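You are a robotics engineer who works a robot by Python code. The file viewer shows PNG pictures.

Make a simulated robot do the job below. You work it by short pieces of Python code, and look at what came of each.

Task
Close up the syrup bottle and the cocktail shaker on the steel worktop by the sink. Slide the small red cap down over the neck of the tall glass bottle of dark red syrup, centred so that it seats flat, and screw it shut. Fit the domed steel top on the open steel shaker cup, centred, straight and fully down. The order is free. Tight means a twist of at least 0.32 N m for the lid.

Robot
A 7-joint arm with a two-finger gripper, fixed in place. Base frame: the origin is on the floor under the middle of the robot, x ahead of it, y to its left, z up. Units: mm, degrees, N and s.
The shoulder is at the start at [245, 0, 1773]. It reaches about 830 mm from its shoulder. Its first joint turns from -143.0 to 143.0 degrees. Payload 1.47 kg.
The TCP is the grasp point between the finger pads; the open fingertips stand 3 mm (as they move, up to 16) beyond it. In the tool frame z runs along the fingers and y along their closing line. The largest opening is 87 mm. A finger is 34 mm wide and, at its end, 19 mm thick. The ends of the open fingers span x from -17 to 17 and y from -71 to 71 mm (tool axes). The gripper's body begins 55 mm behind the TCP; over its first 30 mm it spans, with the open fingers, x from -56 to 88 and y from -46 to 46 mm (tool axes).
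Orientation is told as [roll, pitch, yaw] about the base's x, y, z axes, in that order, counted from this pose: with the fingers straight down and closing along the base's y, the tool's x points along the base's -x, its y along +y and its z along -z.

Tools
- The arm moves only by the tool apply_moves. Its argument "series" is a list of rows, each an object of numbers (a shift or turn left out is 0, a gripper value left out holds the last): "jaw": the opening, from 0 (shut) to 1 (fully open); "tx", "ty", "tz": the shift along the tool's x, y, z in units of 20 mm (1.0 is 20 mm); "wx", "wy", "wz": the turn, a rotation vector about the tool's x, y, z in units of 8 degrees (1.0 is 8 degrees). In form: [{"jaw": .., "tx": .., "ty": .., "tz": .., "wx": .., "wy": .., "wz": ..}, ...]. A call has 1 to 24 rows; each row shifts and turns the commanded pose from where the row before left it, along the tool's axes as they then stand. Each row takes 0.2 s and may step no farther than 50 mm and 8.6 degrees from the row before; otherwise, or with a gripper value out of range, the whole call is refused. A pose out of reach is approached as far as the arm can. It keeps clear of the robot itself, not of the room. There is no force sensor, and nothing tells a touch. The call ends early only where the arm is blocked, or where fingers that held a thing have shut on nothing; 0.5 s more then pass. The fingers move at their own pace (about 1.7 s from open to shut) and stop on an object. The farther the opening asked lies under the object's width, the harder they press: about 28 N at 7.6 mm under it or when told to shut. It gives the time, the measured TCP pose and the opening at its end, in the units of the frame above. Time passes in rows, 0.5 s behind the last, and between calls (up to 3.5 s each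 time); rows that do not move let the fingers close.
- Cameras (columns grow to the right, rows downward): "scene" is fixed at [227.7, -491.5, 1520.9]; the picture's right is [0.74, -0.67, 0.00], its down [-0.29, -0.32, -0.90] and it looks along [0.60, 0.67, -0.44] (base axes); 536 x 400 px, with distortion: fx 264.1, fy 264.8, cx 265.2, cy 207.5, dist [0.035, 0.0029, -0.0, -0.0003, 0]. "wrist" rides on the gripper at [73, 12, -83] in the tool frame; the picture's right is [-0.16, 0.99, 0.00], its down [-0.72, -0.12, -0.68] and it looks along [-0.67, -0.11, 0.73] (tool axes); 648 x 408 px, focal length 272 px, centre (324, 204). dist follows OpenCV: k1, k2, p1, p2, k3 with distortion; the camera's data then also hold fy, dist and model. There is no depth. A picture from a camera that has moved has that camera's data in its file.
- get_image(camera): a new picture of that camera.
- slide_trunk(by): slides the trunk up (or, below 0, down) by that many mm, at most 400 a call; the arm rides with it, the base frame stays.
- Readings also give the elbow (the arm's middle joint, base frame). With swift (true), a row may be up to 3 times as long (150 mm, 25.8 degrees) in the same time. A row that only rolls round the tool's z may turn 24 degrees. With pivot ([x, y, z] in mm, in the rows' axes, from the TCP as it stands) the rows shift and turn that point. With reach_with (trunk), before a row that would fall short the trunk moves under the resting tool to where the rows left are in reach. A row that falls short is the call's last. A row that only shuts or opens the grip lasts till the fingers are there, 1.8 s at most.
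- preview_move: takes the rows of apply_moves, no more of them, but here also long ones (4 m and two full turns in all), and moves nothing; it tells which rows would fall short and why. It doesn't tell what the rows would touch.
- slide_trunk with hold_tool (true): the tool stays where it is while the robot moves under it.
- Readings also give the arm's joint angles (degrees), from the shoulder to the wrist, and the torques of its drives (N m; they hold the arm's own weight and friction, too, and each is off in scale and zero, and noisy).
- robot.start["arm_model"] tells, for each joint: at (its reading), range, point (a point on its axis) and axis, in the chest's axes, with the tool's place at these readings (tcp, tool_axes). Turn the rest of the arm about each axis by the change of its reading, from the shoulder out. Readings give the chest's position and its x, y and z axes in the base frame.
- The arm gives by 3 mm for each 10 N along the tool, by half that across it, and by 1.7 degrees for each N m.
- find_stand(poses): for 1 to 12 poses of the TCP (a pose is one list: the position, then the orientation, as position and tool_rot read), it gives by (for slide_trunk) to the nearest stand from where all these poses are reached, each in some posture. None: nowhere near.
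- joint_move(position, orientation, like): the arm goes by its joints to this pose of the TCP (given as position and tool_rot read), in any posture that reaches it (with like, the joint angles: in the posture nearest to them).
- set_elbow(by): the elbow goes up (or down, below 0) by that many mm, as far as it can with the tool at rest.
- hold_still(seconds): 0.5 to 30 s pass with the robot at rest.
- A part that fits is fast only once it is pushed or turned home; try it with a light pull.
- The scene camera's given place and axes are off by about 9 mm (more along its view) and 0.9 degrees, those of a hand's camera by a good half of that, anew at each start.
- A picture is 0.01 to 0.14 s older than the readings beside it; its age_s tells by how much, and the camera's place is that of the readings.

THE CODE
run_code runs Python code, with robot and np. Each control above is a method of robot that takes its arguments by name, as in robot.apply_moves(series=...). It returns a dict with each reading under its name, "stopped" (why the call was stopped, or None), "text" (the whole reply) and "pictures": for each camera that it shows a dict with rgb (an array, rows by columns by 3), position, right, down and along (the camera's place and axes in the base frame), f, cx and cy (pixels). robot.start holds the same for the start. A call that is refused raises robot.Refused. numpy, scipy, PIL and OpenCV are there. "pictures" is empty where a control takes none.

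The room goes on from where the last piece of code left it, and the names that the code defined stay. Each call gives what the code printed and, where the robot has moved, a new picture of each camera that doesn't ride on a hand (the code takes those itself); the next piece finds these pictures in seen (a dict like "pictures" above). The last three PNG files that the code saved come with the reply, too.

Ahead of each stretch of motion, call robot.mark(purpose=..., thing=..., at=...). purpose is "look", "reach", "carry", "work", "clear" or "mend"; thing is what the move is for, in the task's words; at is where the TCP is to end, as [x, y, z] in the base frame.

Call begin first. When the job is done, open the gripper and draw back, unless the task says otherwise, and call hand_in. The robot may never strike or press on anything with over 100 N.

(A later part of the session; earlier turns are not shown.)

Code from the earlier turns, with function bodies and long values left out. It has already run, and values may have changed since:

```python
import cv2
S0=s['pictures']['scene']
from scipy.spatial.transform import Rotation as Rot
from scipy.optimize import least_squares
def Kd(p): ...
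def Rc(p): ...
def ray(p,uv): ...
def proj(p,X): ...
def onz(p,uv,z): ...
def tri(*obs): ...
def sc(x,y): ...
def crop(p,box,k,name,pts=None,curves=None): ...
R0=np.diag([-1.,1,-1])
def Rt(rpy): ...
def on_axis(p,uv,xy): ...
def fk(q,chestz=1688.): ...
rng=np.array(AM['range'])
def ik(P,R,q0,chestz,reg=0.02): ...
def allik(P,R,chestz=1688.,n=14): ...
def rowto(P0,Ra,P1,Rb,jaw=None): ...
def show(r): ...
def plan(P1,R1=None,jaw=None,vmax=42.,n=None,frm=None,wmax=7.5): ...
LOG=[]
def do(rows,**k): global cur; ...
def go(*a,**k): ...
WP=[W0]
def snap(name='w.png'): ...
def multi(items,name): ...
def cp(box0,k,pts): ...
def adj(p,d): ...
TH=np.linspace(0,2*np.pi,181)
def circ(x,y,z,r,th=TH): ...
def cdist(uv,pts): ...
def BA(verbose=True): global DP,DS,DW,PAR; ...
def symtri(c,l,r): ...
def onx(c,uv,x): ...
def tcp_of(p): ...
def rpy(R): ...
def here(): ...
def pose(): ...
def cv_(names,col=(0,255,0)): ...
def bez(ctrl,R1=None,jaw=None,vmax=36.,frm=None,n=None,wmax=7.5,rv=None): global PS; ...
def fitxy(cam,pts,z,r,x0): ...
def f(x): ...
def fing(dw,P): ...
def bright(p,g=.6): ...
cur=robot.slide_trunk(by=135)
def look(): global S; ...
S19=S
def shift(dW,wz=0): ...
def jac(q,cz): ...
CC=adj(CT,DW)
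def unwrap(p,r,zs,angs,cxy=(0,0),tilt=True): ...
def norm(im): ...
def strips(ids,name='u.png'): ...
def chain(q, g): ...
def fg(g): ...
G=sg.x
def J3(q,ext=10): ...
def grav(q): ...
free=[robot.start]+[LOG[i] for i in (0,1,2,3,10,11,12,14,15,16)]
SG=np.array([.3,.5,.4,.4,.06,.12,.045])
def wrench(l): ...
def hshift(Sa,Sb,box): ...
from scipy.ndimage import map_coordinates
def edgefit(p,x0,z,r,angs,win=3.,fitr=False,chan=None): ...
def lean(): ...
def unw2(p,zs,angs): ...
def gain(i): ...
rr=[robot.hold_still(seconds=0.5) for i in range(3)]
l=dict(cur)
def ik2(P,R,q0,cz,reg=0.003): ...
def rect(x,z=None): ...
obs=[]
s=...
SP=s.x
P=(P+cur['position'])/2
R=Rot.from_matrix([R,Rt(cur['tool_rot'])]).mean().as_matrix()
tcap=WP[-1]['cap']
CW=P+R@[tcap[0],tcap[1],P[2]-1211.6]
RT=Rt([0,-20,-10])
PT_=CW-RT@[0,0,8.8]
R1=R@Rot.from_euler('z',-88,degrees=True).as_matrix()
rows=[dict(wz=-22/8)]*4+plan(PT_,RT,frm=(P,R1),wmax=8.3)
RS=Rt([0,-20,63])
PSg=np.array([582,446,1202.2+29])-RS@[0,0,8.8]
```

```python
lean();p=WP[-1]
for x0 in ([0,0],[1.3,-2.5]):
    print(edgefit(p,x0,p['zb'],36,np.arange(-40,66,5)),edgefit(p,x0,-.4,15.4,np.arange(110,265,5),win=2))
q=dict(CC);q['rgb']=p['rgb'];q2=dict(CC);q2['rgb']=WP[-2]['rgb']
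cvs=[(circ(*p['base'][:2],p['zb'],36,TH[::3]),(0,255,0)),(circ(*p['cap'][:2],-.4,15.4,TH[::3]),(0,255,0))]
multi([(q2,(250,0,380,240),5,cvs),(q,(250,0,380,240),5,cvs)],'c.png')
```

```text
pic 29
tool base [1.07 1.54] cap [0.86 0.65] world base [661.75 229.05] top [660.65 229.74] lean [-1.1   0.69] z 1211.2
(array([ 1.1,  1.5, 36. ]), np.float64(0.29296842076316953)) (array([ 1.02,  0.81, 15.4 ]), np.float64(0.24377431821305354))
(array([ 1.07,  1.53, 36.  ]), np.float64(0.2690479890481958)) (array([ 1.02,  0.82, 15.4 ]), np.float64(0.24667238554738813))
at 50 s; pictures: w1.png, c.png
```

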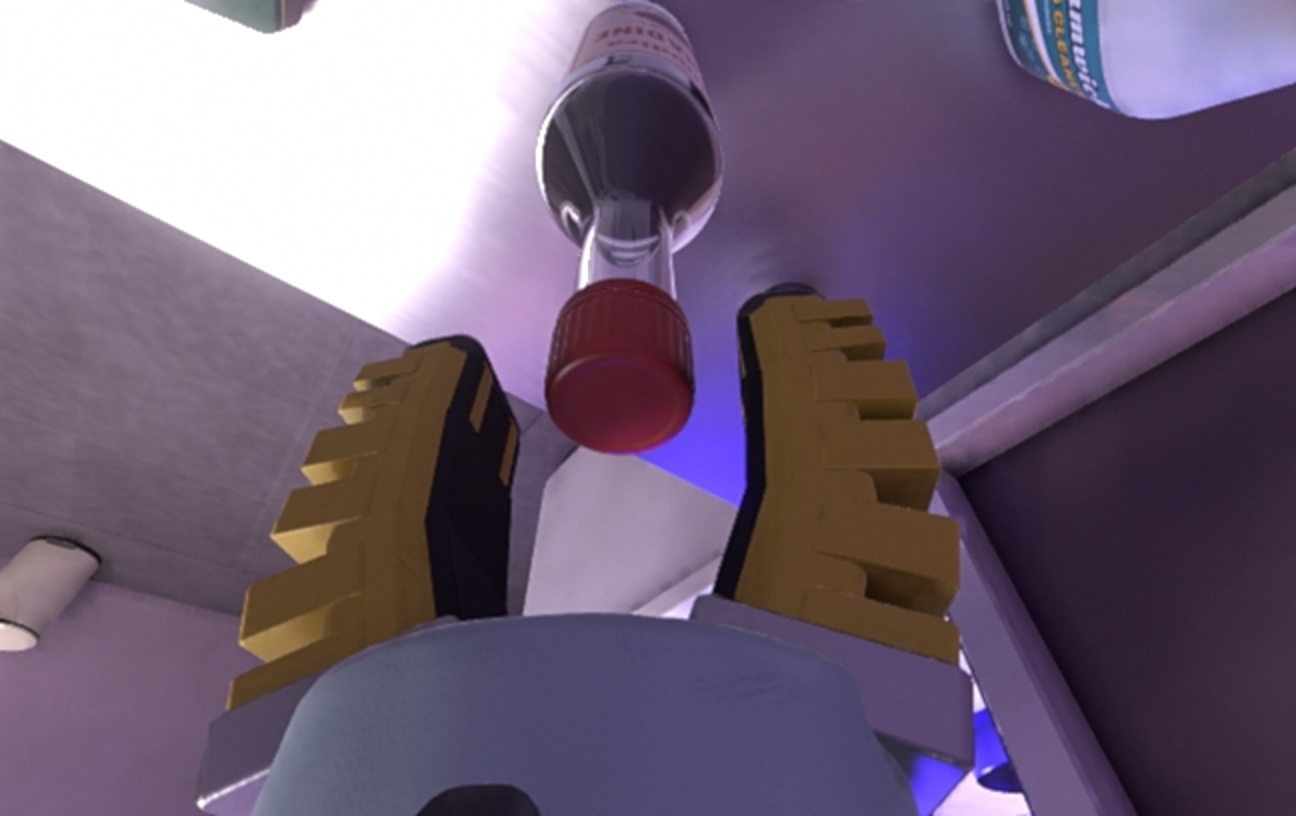

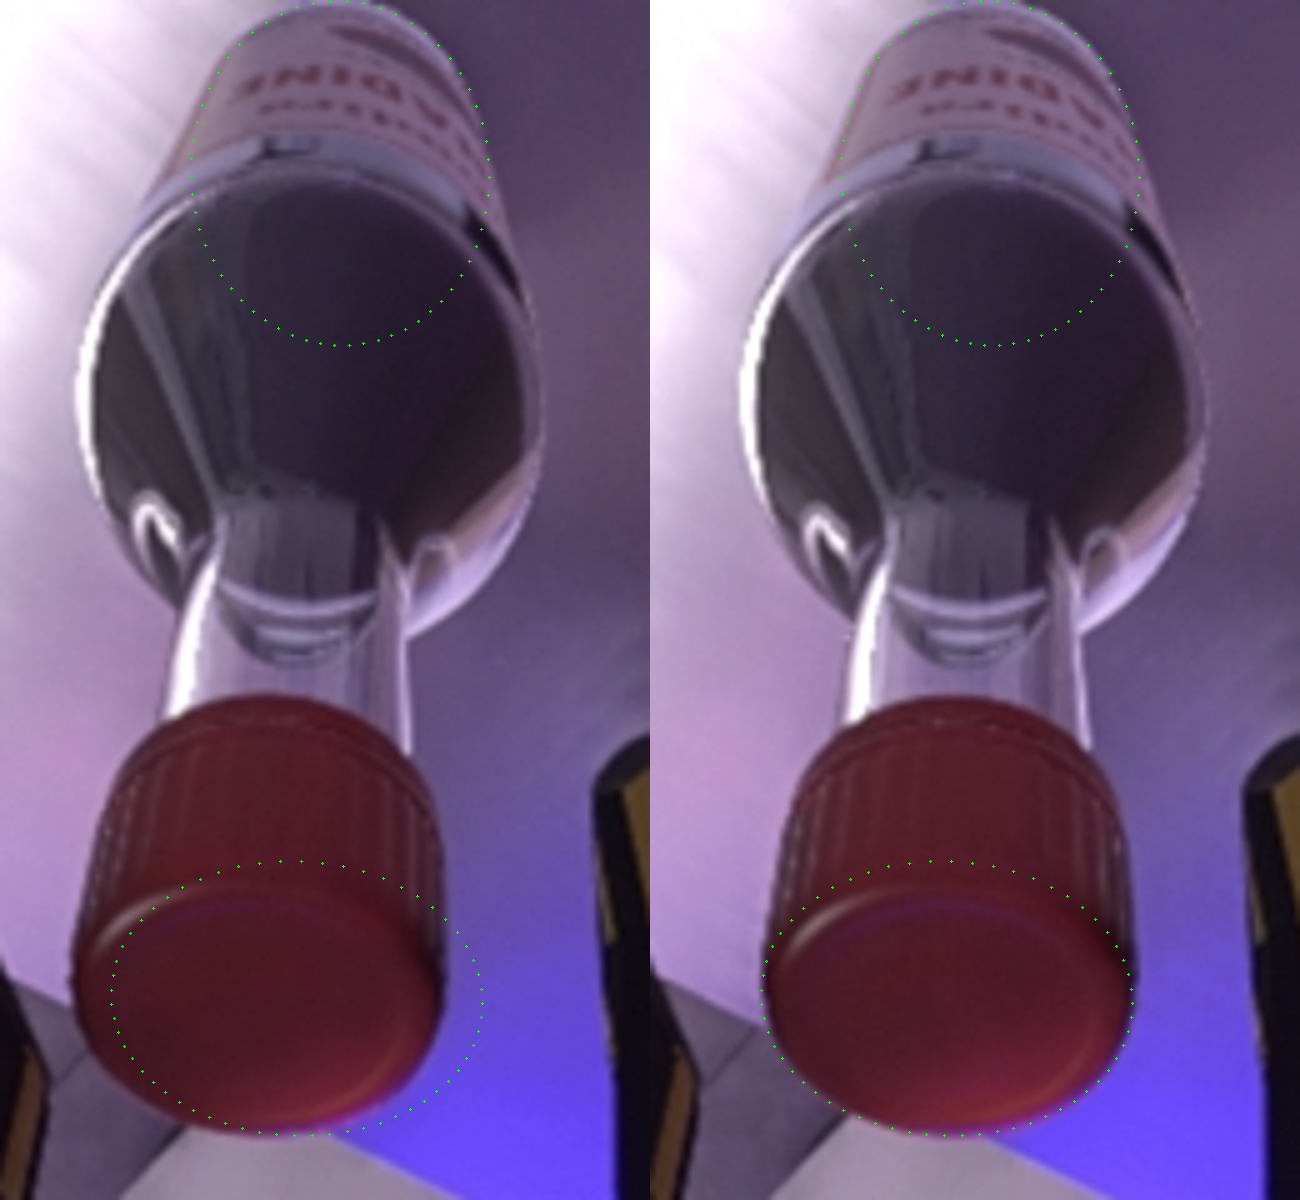

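```python
CW=np.array([660.7,229.7,1202.2]);PT_=CW-RT@[0,0,8.5]
rows=[dict(wz=-22/8)]*4+plan(PT_,RT,frm=(P,R1),wmax=8.3)
robot.mark(purpose='mend',thing='small red cap',at=[float(v) for v in PT_])
do(rows);print(wrench(cur));p=snap('w1.png');print(PT_,tcp_of(p)[0],rpy(tcp_of(p)[1]))
def best(p):
    P,R=tcp_of(p);return (P+p['tcp'])/2,Rot.from_matrix([R,Rt(p['rot'])]).mean().as_matrix()
def camw(p):
    P,R=best(p);q=dict(CC);q['rgb']=p['rgb'];q['position']=P+R@CC['position'];q['right'],q['down'],q['along']=(R@Rc(CC)).T;return q
crop(camw(p),(230,0,390,240),5,'c.png',curves=[(circ(*CW[:2],1211.6,15.4,TH[::3]),(0,255,0)),(circ(*CW[:2],1188.4,16.5,TH[::3]),(0,255,255))])
S=robot.get_image(camera='scene')['pictures']['scene'];multi([(S19,(190,150,250,270),9),(S,(180,150,250,270),9)],'s.png')
```

```text
{'clock': 52.7, 'position': [656.1, 230.6, 1210.0], 'tool_rot': [-0.4, -20.0, -9.7], 'width': 50.2, 'joint angles': [-88.2, 29.7, 35.1, -6.2, -11.6, -15.9, 34.5], 'joint torques': [0.41, 6.69, 0.65, 3.31, -0.35, 0.39, -0.01], 'chest position': [0.3, -0.1, 1588.3], 'stopped': None}
(array([ 1.46, -1.4 ,  1.49, -0.06]), array([-0.27, -0.26, -1.44, -0.17, -0.24,  0.02,  0.09]))
pic 30
[ 657.84  230.2  1210.19] [ 655.75  230.97 1209.32] [ -0.28 -19.88  -9.63]
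at 53 s; pictures: scene, w1.png, c.png, s.png
```

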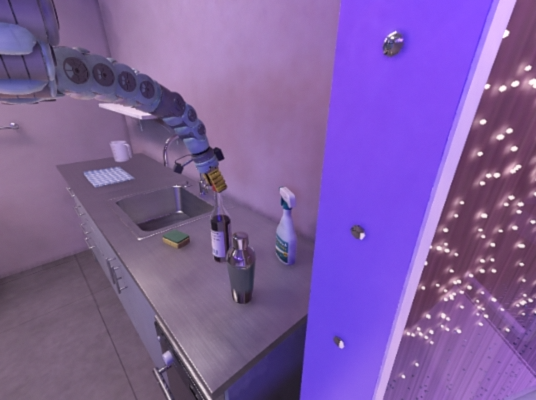

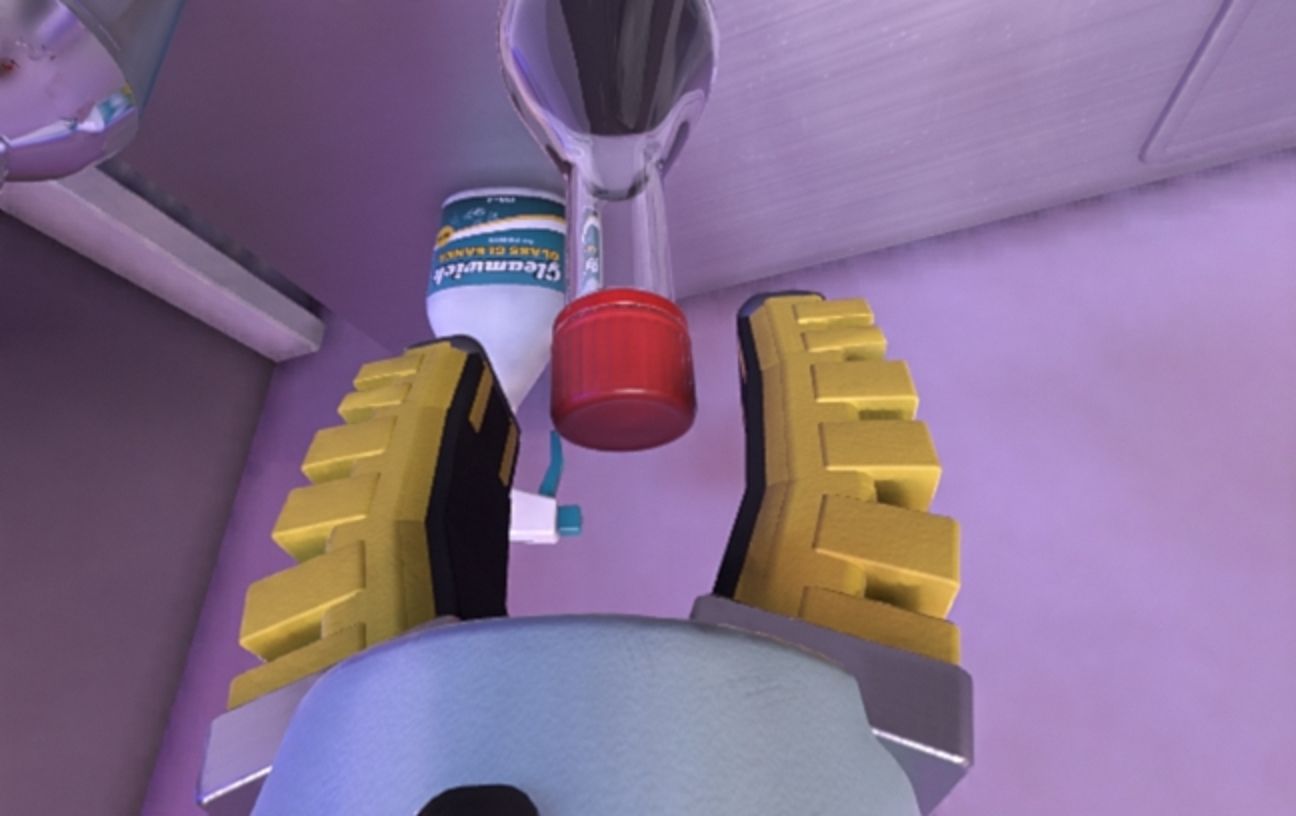

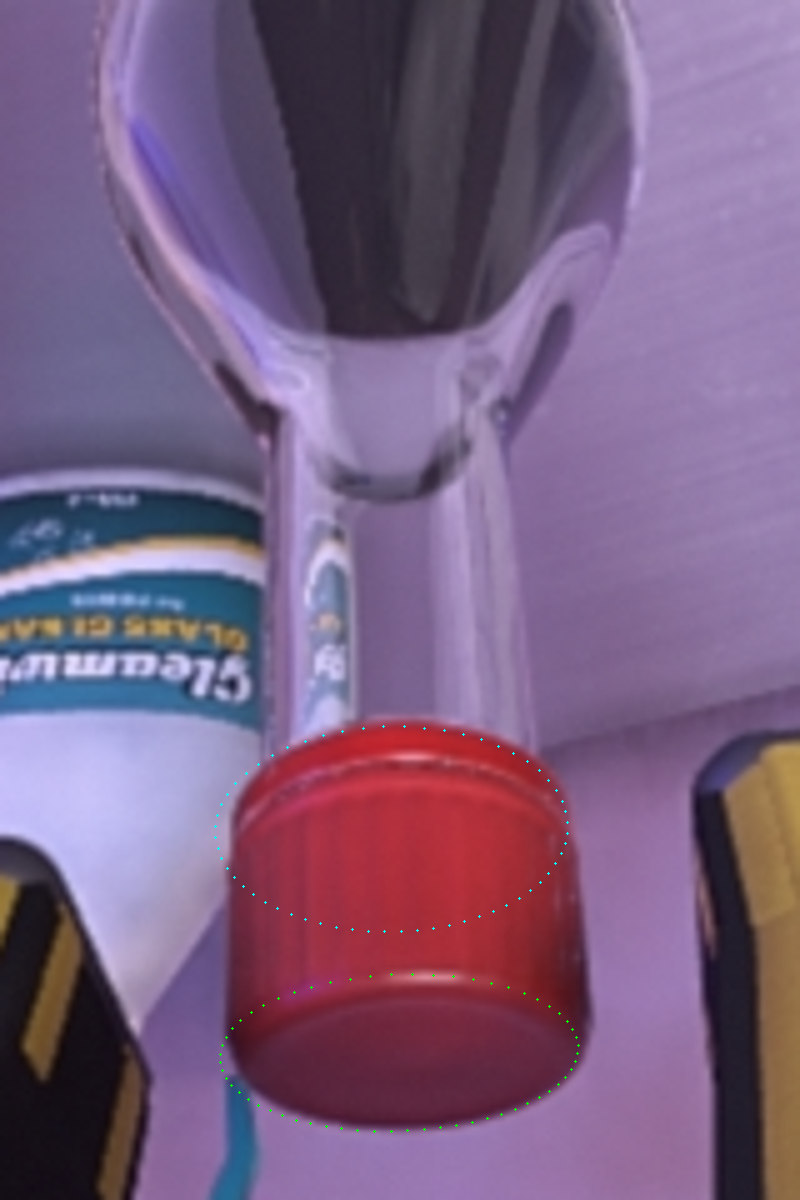

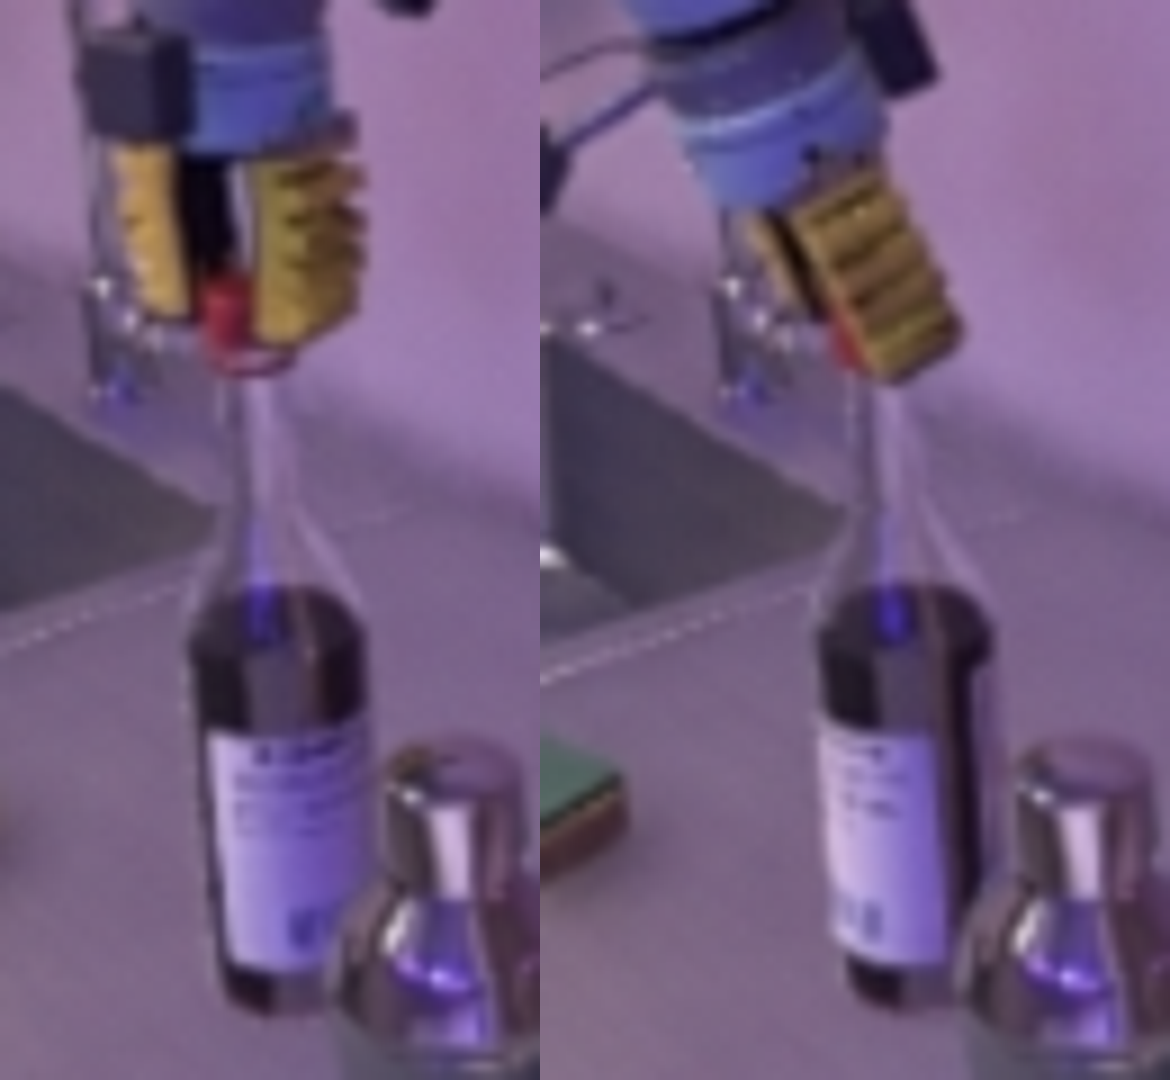

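```python
P,R=best(WP[-1]);cT=R.T@(CW+[0,.9,0]-P);print(cT)
robot.mark(purpose='mend',thing='syrup bottle',at=[658,231,1232])
do([dict(tx=float(cT[0]/20),ty=float((cT[1]-.1)/20),tz=float((cT[2]-8.2)/20)),dict(jaw=0.0),dict()]);print(wrench(cur));p=snap('w0.png');PG,RG=best(p);WG=p;print(PG,rpy(RG))
SGp=robot.get_image(camera='scene')['pictures']['scene'];LG=LOG[-1]
if 18<cur['width']<33:
    do([shift([0,0,6]),shift([0,0,8]),shift([0,0,8])]);print(wrench(cur));p=snap('w1.png');print(best(p)[0],rpy(best(p)[1]))
    multi([(WG,(230,0,390,260),4),(p,(230,0,390,260),4)],'c.png')
    S=robot.get_image(camera='scene')['pictures']['scene'];multi([(SGp,(180,140,250,270),8),(S,(180,140,250,270),8)],'s.png')
```

```text
[-1.91  0.67  8.63]
{'clock': 54.3, 'position': [658.1, 231.5, 1211.6], 'tool_rot': [-0.1, -20.0, -9.8], 'width': 24.8, 'joint angles': [-86.3, 30.7, 34.5, -6.9, -15.2, -15.4, 35.6], 'joint torques': [0.02, 5.33, -0.16, 1.2, -0.23, 0.29, -0.09], 'chest position': [0.3, -0.7, 1585.6], 'stopped': None}
(array([ 2.22, -1.19,  4.25, -0.16]), array([-0.47, -0.58, -1.57, -0.2 , -0.22,  0.02,  0.1 ]))
pic 31
[ 657.69  231.21 1211.45] [  0.   -20.01  -9.83]
{'clock': 56.1, 'position': [659.5, 229.7, 1232.8], 'tool_rot': [-0.3, -19.7, -9.7], 'width': 22.1, 'joint angles': [-86.6, 32.5, 35.7, -7.0, -20.8, -16.0, 35.7], 'joint torques': [-0.57, 15.61, -2.22, 16.98, -0.74, 3.53, 0.01], 'chest position': [-0.2, 0.3, 1587.7], 'stopped': None}
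(array([  0.99,  -0.11, -12.61,  -0.03]), array([-0.67, -1.76, -1.46, -0.86, -0.35,  0.13,  0.07]))
pic 32
[ 660.07  229.97 1232.69] [ -0.29 -19.72  -9.74]
at 56 s; pictures: scene, w1.png, c.png, s.png
```

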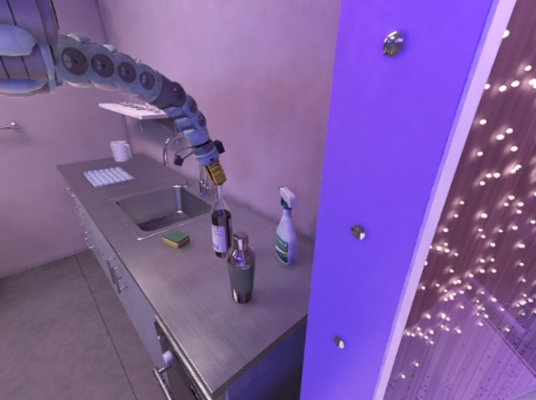

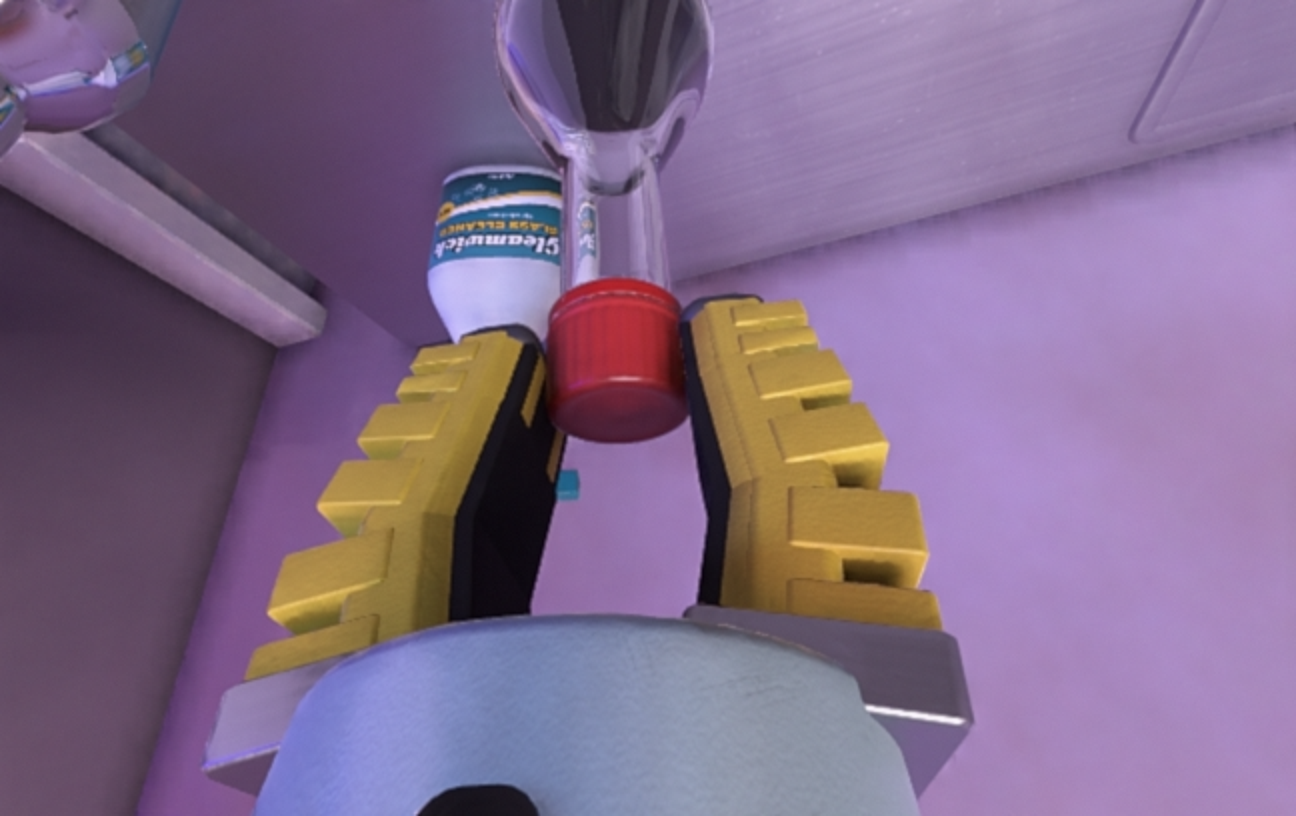

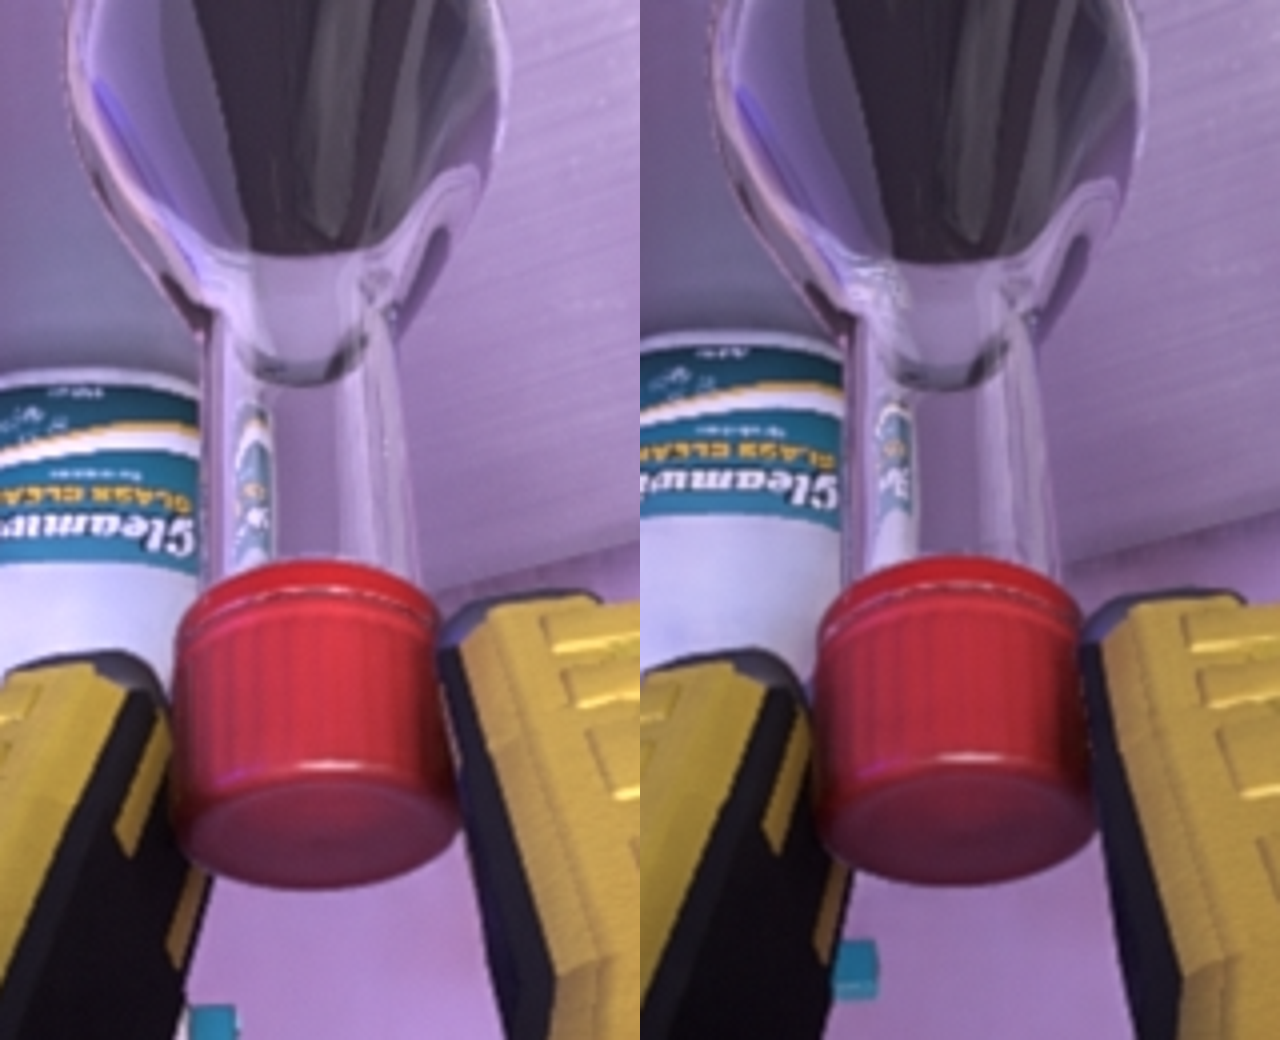

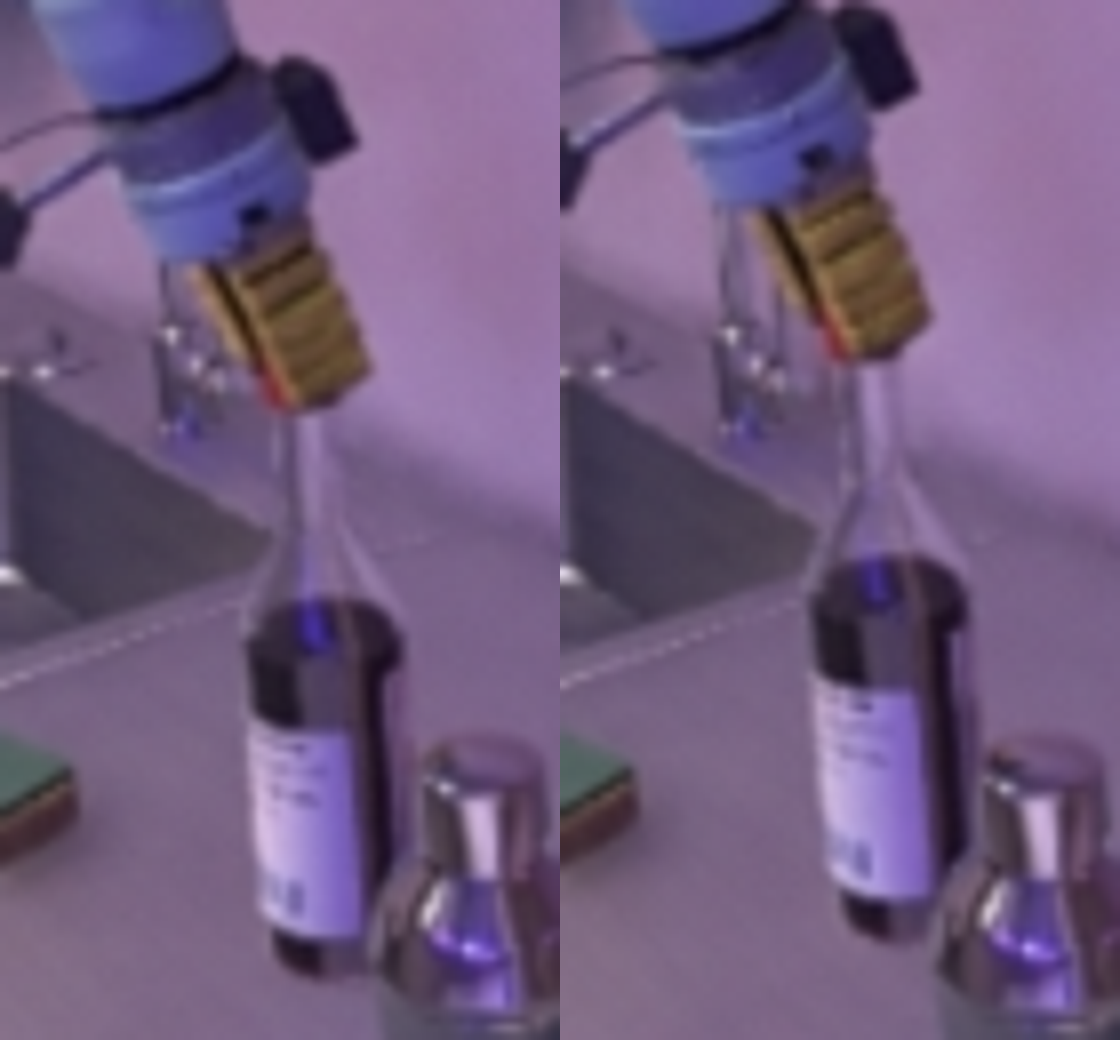

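```python
def capc(P,R): return P+R@[0,0,8.6]
def smooth(C0,R0_,C1,dyaw,n,zf):
    ps=[]
    for k in range(n+1):
        u=.5-.5*np.cos(np.pi*k/n);R=Rot.from_euler('z',dyaw*u,degrees=True).as_matrix()@R0_;C=C0+(np.array(C1,float)-C0)*u;C[2]=zf(k/n);ps.append((C-R@[0,0,8.6],R))
    return [rowto(*ps[i],*ps[i+1]) for i in range(n)],ps
p=snap('w0.png');P,R=best(p);C0=capc(P,R);print(C0)
ease=lambda t:.5-.5*np.cos(np.pi*np.clip(t,0,1))
rows,ps=smooth(C0,R,[581.5,445,0],72,16,lambda t:C0[2]+(1246.5-C0[2])*ease(t/.4))
t=robot.preview_move(series=rows)['text'];print(t)
if t.startswith('every'):
    robot.mark(purpose='mend',thing='syrup bottle',at=[580,443,1240])
    do(rows);print(wrench(cur));p=snap('w1.png');print(capc(*best(p)),rpy(best(p)[1]));LH=LOG[-1]
    multi([(WG,(230,0,390,260),3),(WP[-2],(230,0,390,260),3),(p,(230,0,390,260),3)],'c.png')
    S=robot.get_image(camera='scene')['pictures']['scene'];crop(adj(S,DS),(135,135,210,255),9,'s.png',curves=[(circ(581.5,445,955,34,TH[::4]),(0,255,0))])
```

```text
pic 33
[ 662.92  229.43 1224.59]
every row is in reach
{'clock': 59.7, 'position': [578.1, 442.8, 1253.3], 'tool_rot': [-0.2, -19.5, 62.1], 'width': 21.6, 'joint angles': [-72.5, 30.6, 14.4, -4.0, 6.0, -18.9, -21.0], 'joint torques': [0.11, 32.25, -0.12, 18.65, 0.47, 4.78, -0.04], 'chest position': [-0.5, -0.8, 1588.3], 'stopped': None}
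(array([  3.1 ,   2.  , -10.53,  -0.01]), array([ 0.34,  1.08, -0.49, -0.73, -0.01, -0.03,  0.  ]))
pic 34
[ 579.23  445.8  1245.45] [ -0.23 -19.54  62.01]
at 60 s; pictures: scene, w1.png, c.png, s.png
```

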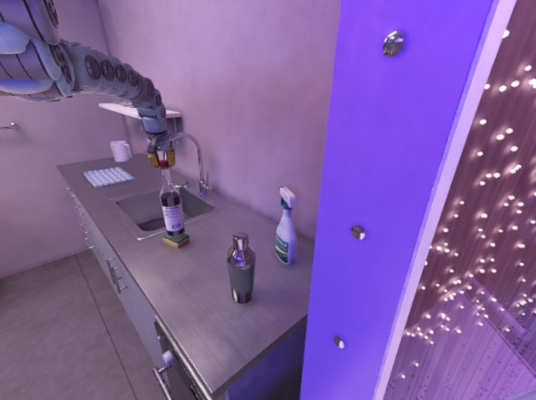

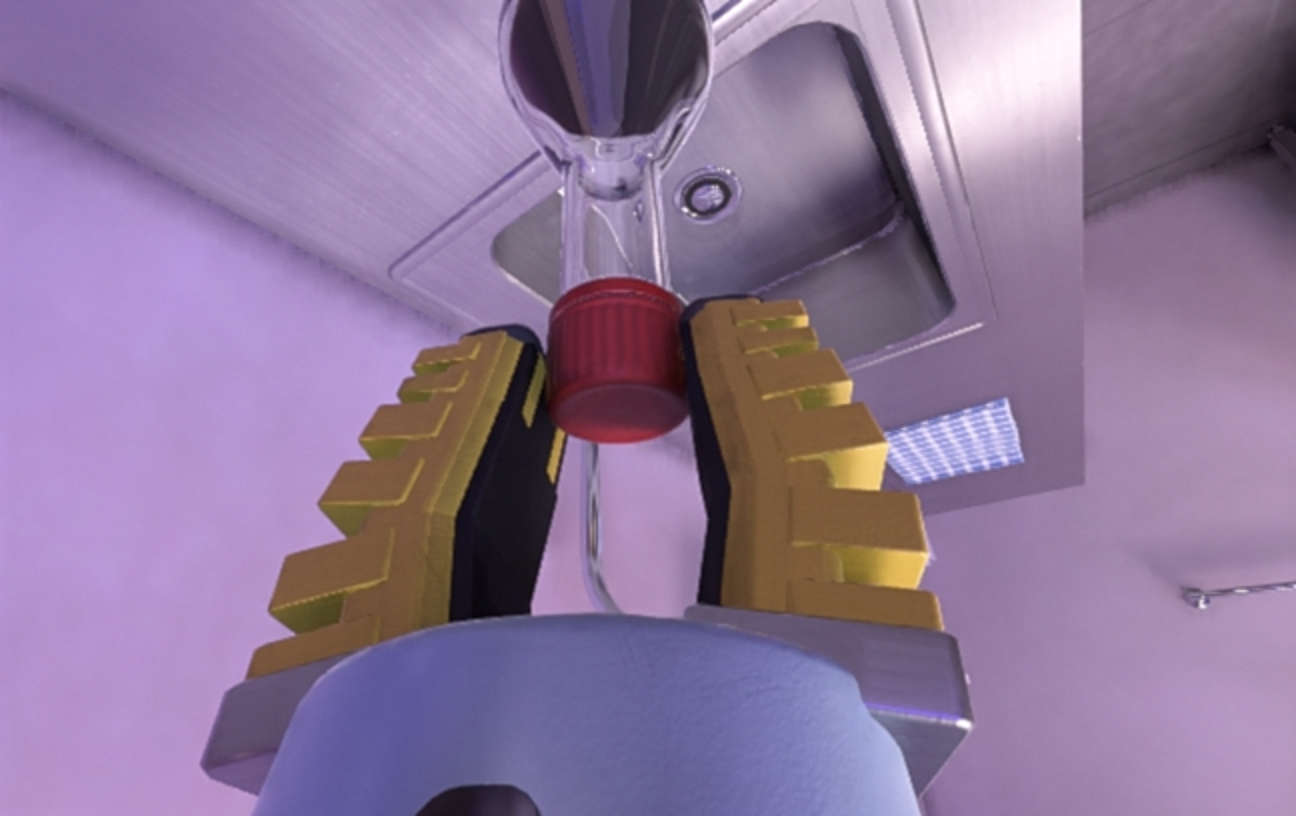

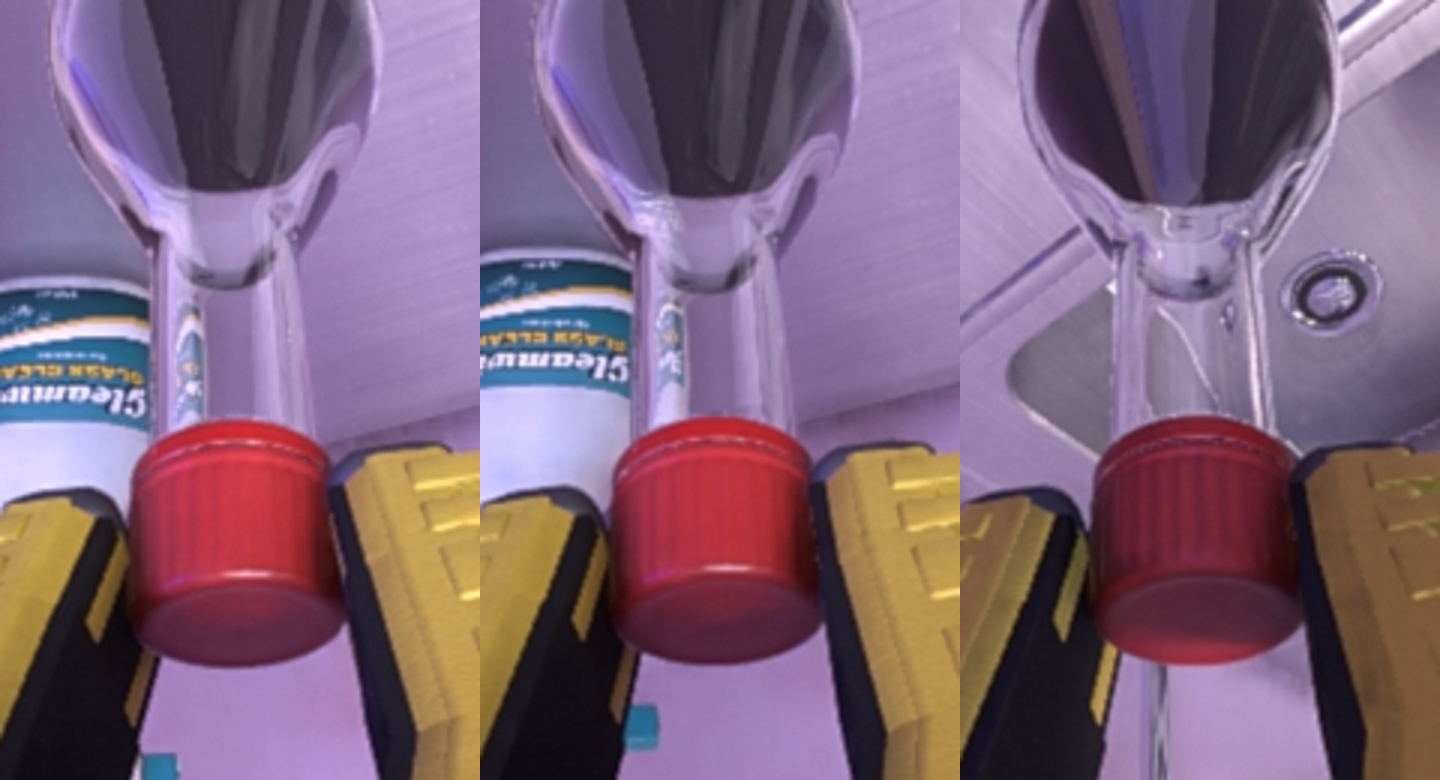

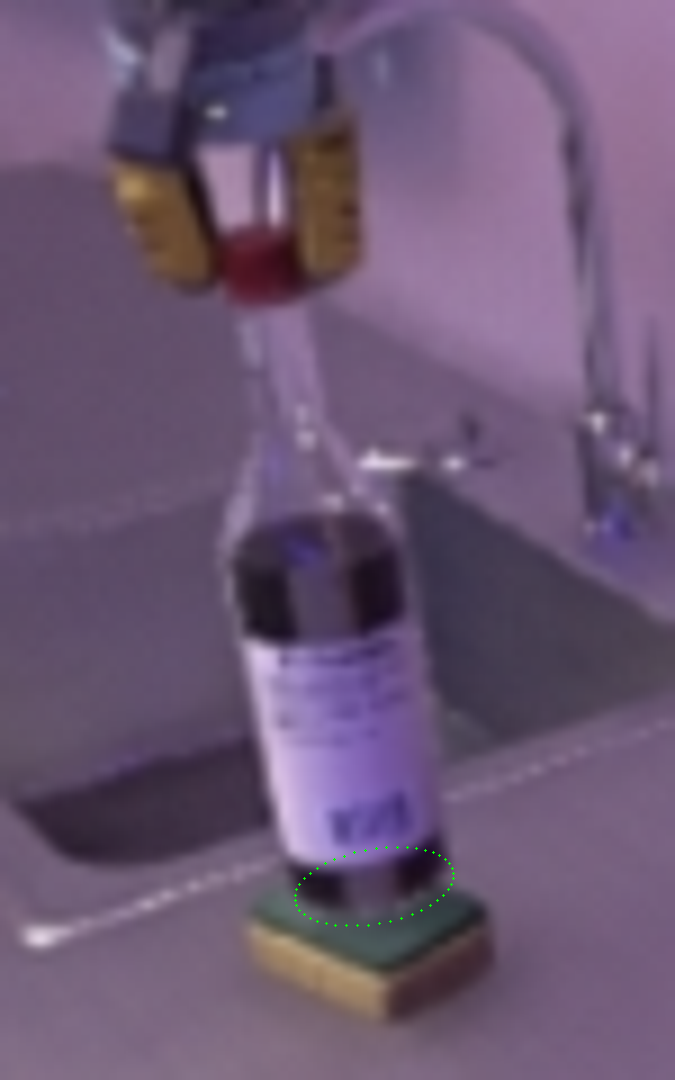

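```python
p=snap('w0.png');WH=p
multi([(WP[30],(240,0,370,110),6),(p,(240,0,370,110),6)],'c.png')
```

```text
pic 35
at 60 s; pictures: w0.png, c.png
```

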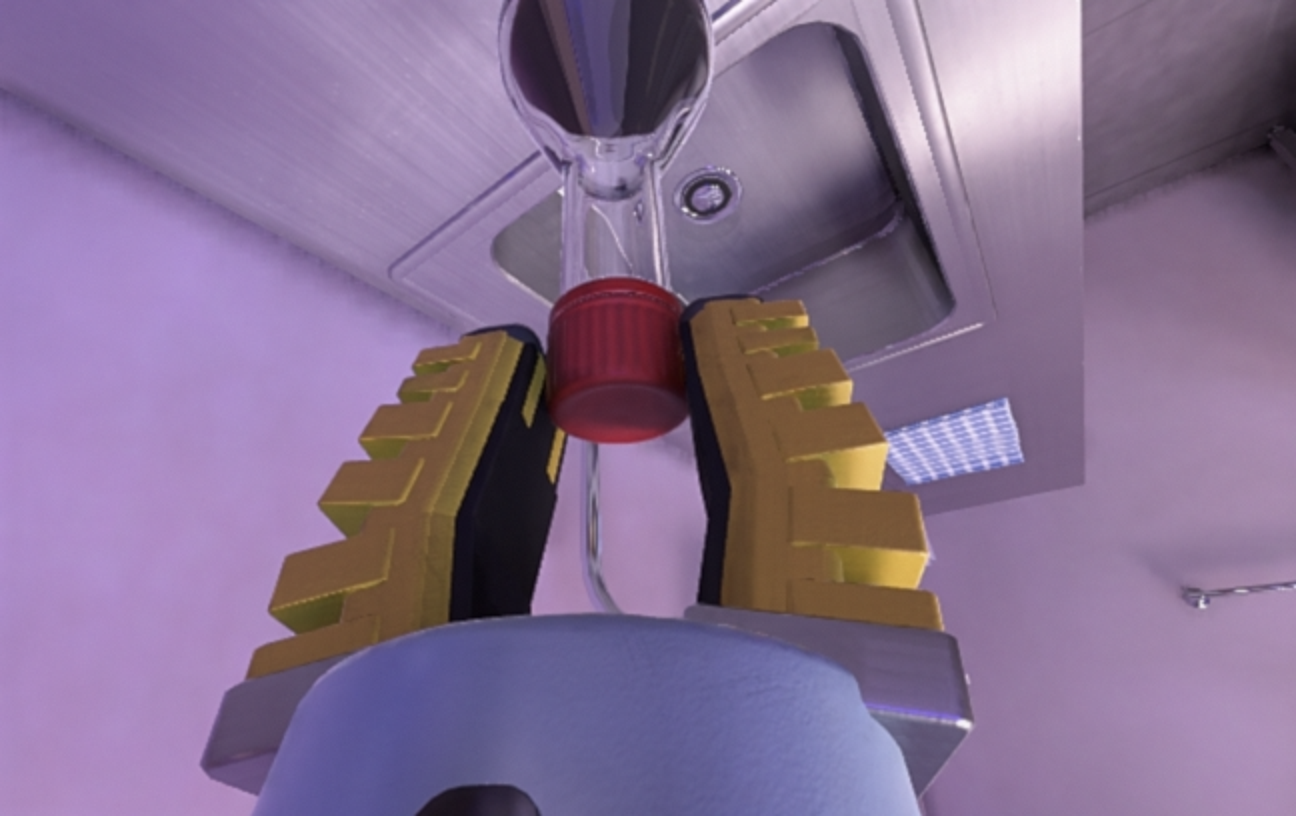

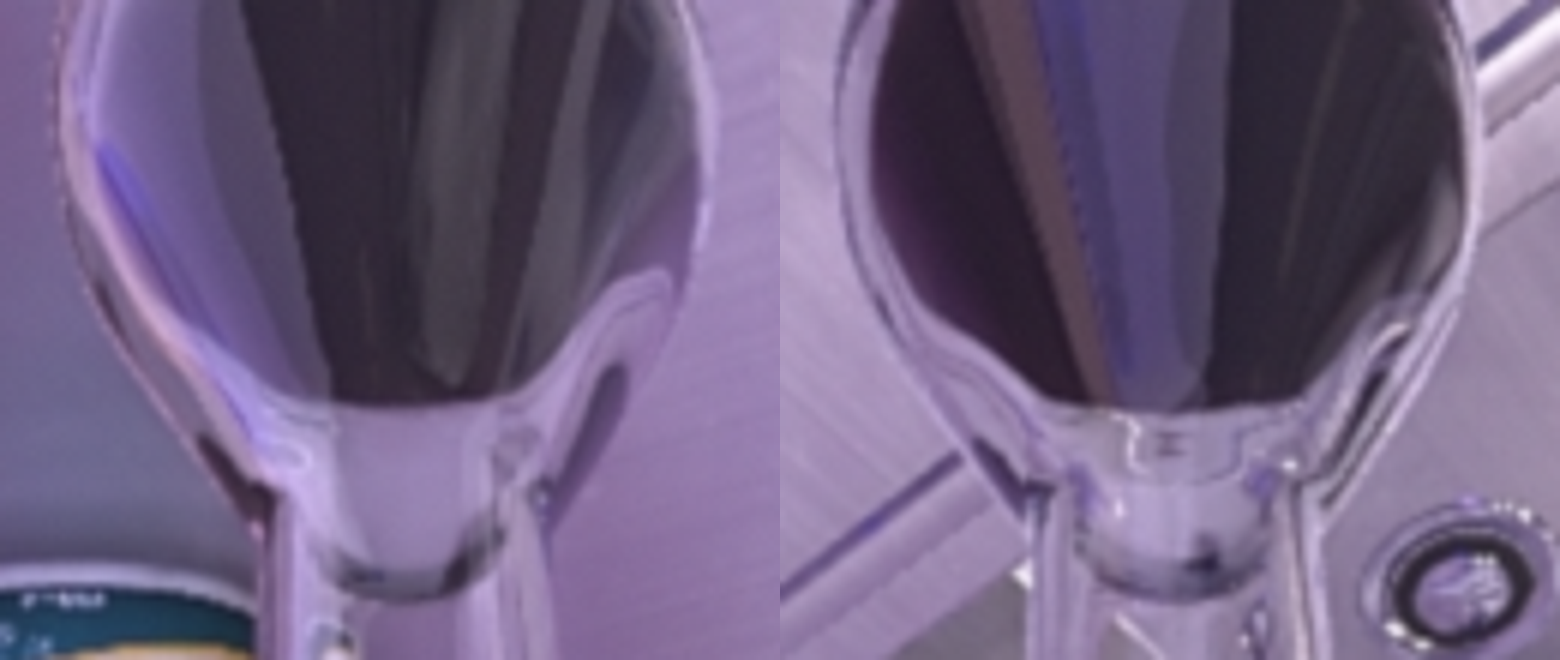

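```python
def capfit(p,C):
    cam=camw(p);im=p['rgb'].astype(float);red=(im[...,0]-im[...,2])/(im.sum(2)+20);C=np.array(C,float);yaw=np.radians(rpy(best(p)[1])[2])
    spec=[(9.4,15.4,yaw+np.radians(np.arange(-40,55,5))),(-14.3,16.2,yaw+np.pi+np.radians(np.arange(-35,55,5)))]
    for it in range(3):
        ob=[]
        for dz,r,angs in spec:
            pts=[]
            for a in angs:
                rr=np.linspace(-4,4,81)+r;uv=proj(cam,np.c_[C[0]+rr*np.cos(a),C[1]+rr*np.sin(a),np.full(81,C[2]+dz)]);v=map_coordinates(im[...,2],[uv[:,1],uv[:,0]],order=3);pts.append(uv[np.argmax(np.gradient(v))])
            ob.append(pts)
        C00=C.copy();s=least_squares(lambda x:np.r_[np.concatenate([cdist(proj(cam,circ(x[0],x[1],x[2]+dz,r)),pts) for (dz,r,_),pts in zip(spec,ob)]),((best(p)[1].T@(x-best(p)[0]))[0]-XT)*5],C,loss='cauchy',f_scale=.4);C=s.x
    return C
XT=-1.91;C30=capfit(WP[30],CW+[0,.9,0]);XT=0;C35=capfit(WH,capc(*best(WH)));print(C30,C35,best(WH)[1].T@(C35-best(WH)[0]))
def sh_off(p,C,uvc):
    X=onz(camw(p),uvc,C[2]-120);yaw=np.radians(rpy(best(p)[1])[2]);d=X-C;return np.array([d[0]*np.cos(yaw)+d[1]*np.sin(yaw),-d[0]*np.sin(yaw)+d[1]*np.cos(yaw)])
a=[sh_off(WP[30],C30,u) for u in cp((240,0),6,[(398,406),(387.5,120)])];b=[sh_off(WH,C35,u) for u in cp((240,0),6,[(391,411),(381,125)])]
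print(a,b,'base offset fwd/left',(np.array(b)-a)*290/120)
```

```text
[ 660.93  230.73 1202.17] [ 578.99  446.37 1244.33] [0.01 0.48 9.78]
[array([24.51, -4.62]), array([-7.9 ,  0.91])] [array([26.88, -5.2 ]), array([-5.82,  0.54])] base offset fwd/left [[ 5.74 -1.41]
 [ 5.04 -0.9 ]]
at 60 s; pictures: none, as the robot has not moved
```

```python
def feats(q):
    P,R,H=chain(q,G);Rtool=R@R0;cols=[]
    def col(pts):
        t=np.zeros(7)
        for k,x in pts:
            for i,p,a in H[:k+1]: t[i]+=np.cross(a,x-p)[2]/1000*9.81
        return t
    mid=lambda k:(H[k][1]+H[k+1][1])/2
    return np.array([col([(k,mid(k)) for k in range(1,6)]),col([(k,mid(k)) for k in range(6,10)]),col([(k,mid(k)) for k in range(10,14)]),col([(14,P+Rtool@[5,0,-75])])]).T
idx=[i for i,l in enumerate(LOG) if l['width']>49 and i>20]; hang=[i for i,l in enumerate(LOG) if i>20 and l['position'][2]>1225];print(idx,hang)
FREE=free+[LOG[i] for i in idx];HANG=[LOG[i] for i in hang]
def calib():
    global CAL
    D=[(feats(l['joint angles']),J3(l['joint angles'])[:,2]*h,np.array(l['joint torques'])) for h,L in ((0,FREE),(1,HANG)) for l in L]
    def f(x): return np.concatenate([((Fm@x[:4]+j*x[4])*x[5:12]+x[12:]-t)/SG for Fm,j,t in D]+[(x[:4]-[.2,.15,.1,.3])/.3,(x[5:12]-1)/.06,x[12:]/[1,1.5,1.5,1,.2,.3,.1]])
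    s=least_squares(f,np.r_[.2,.15,.1,.3,12,np.ones(7),np.zeros(7)]);CAL=s.x;print(CAL);print((s.fun[:7*len(D)].reshape(-1,7)*SG)[-5:])
calib()
def wrench(l,ref=None):
    def net(l): return (np.array(l['joint torques'])-CAL[12:])/CAL[5:12]-feats(l['joint angles'])@CAL[:4]
    t=net(l)
    if ref is not None: t=t-np.r_[(net(ref)-J3(ref['joint angles'])[:,2]*CAL[4])[:6],0]
    J=J3(l['joint angles'])[:,[0,1,2,5]];w=1/np.hypot(SG,.07*t);F=np.linalg.lstsq(J*w[:,None],t*w,rcond=None)[0]
    r_=np.array([l['position'][0]-245,l['position'][1],0]);r_/=np.linalg.norm(r_);return np.array([F[:3]@r_,F[:3]@np.cross([0,0,1],r_),-F[2],-F[3]]),t-J@F
for i in range(17,len(LOG)): print(i,*wrench(LOG[i]))
rad=np.array([582-245,450,0.]);rad/=np.linalg.norm(rad);tan=np.cross([0,0,1],rad)
robot.mark(purpose='mend',thing='syrup bottle',at=[581,447.5,1238])
do([shift([0,0,-5]),shift([0,0,-5]),shift([0,0,-4]),shift([1.2,1.5,-2.5])]);print(wrench(cur))
def tiltnow():
    global S,XT
    p=snap('w0.png');XT=0;C=capfit(p,capc(*best(p)));print('cap',C,'in tool',best(p)[1].T@(C-best(p)[0]),rpy(best(p)[1]))
    g=lambda p:p['rgb'].astype(np.float32).mean(2)
    box=(262,20,345,76);T=cv2.resize(g(WH)[box[1]:box[3],box[0]:box[2]],None,fx=8,fy=8,interpolation=cv2.INTER_CUBIC);Im=cv2.resize(g(p)[box[1]-15:box[3]+15,box[0]-15:box[2]+15],None,fx=8,fy=8,interpolation=cv2.INTER_CUBIC)
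    m=cv2.matchTemplate(Im,T,cv2.TM_CCOEFF_NORMED);y,x=np.unravel_index(m.argmax(),m.shape);d=np.array([x/8-15,y/8-15])
    bb=sh_off(p,C,np.array(cp((240,0),6,[(391,411)])[0])+d);print('px',d,round(float(m.max()),2),'base offset fwd/left',(bb-a[0])*290/120-[.4,-.3])
    S=robot.get_image(camera='scene')['pictures']['scene'];SS.append(S);multi([(s_,(145,145,205,255),9) for s_ in (SS[0],SS[-2],SS[-1])],'s.png')
    multi([(WH,(230,0,390,260),4),(p,(230,0,390,260),4)],'c.png')
SS=[S];tiltnow()
```

```text
[28, 29] [31, 32]
[-0.16  0.27 -0.04  0.55 14.42  1.    0.93  1.13  0.84  1.07  0.99  1.    0.07  1.03  0.55 -1.05 -0.01 -0.38 -0.03]
[[ 0.31 -0.59 -0.06  0.49 -0.12 -0.1  -0.03]
 [-0.19  0.18  0.39  0.71  0.03  0.01 -0.01]
 [-0.34  0.36  0.01  0.65  0.23  0.03 -0.02]
 [ 0.64  0.5   0.24  0.06  0.05  0.28 -0.04]
 [-0.04  0.2   0.38 -0.28 -0.03 -0.24  0.01]]
17 [ 2.02 -0.25  8.74 -0.09] [ 0.16 -0.35 -0.36  0.32 -0.01 -0.01  0.  ]
18 [ 0.04 -0.39  8.31  0.06] [-0.32  0.87  0.33 -1.05 -0.01  0.04 -0.  ]
19 [ 0.62  1.06 10.29  0.05] [-0.21  0.87  0.04 -1.03 -0.02  0.03  0.01]
20 [ 2.34 -0.09 11.55  0.17] [-0.08  1.16 -0.09 -1.14 -0.02  0.04  0.01]
21 [-1.36  0.5   9.86  0.14] [ 0.27  0.82 -0.06 -0.97  0.01  0.02 -0.01]
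22 [-1.85  0.03 10.29  0.09] [ 0.33  0.69 -0.19 -0.69  0.01  0.01 -0.  ]
23 [ 0.07  0.17 11.22  0.18] [-0.39  0.49 -0.36 -0.44 -0.06  0.02  0.03]
24 [ 4.19 -0.52 23.11  0.13] [ 0.01  1.74  0.14 -1.63  0.01  0.02 -0.01]
25 [ 3.03 -1.57 28.83  0.17] [ 0.22  2.18  0.03 -1.94  0.02  0.   -0.01]
26 [-0.79 -1.06 26.97  0.13] [ 0.76  1.62 -0.63 -0.52  0.01 -0.03 -0.  ]
27 [-1.55 -1.27 26.85  0.21] [ 0.28  1.88 -0.41 -1.22 -0.02  0.    0.01]
28 [-0.   -0.01  0.52  0.01] [ 0.18  0.43 -0.34 -0.38 -0.02  0.03  0.01]
29 [ 0.01 -0.68  0.45 -0.02] [ 0.04  0.52 -0.5  -0.45 -0.1   0.05  0.04]
30 [ 1.01 -0.53  3.76 -0.12] [-0.18  0.33 -0.47 -0.52 -0.11  0.04  0.05]
31 [ -0.72   0.28 -15.09   0.01] [-0.52 -0.84 -0.17  0.13 -0.07  0.04  0.03]
32 [  0.68   0.11 -13.92  -0.01] [ 0.12 -0.11 -0.17  0.19 -0.   -0.02  0.  ]
{'clock': 60.9, 'position': [580.9, 445.2, 1240.1], 'tool_rot': [-0.1, -19.6, 62.2], 'width': 23.4, 'joint angles': [-69.0, 28.5, 11.8, -1.8, 8.2, -19.9, -19.3], 'joint torques': [0.03, 21.58, 1.1, 12.11, 0.11, 2.89, -0.13], 'chest position': [-0.3, -0.6, 1588.4], 'stopped': None}
(array([ 1.02, -0.47, -6.13, -0.11]), array([-0.19, -0.67, -0.  ,  0.94, -0.02, -0.05,  0.01]))
pic 36
cap [ 582.13  448.56 1230.71] in tool [-0.01  0.45  9.67] [ -0.04 -19.55  62.13]
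px [-0.38 -1.62] 0.99 base offset fwd/left [2.06 0.02]
at 61 s; pictures: scene, w0.png, s.png, c.png
```

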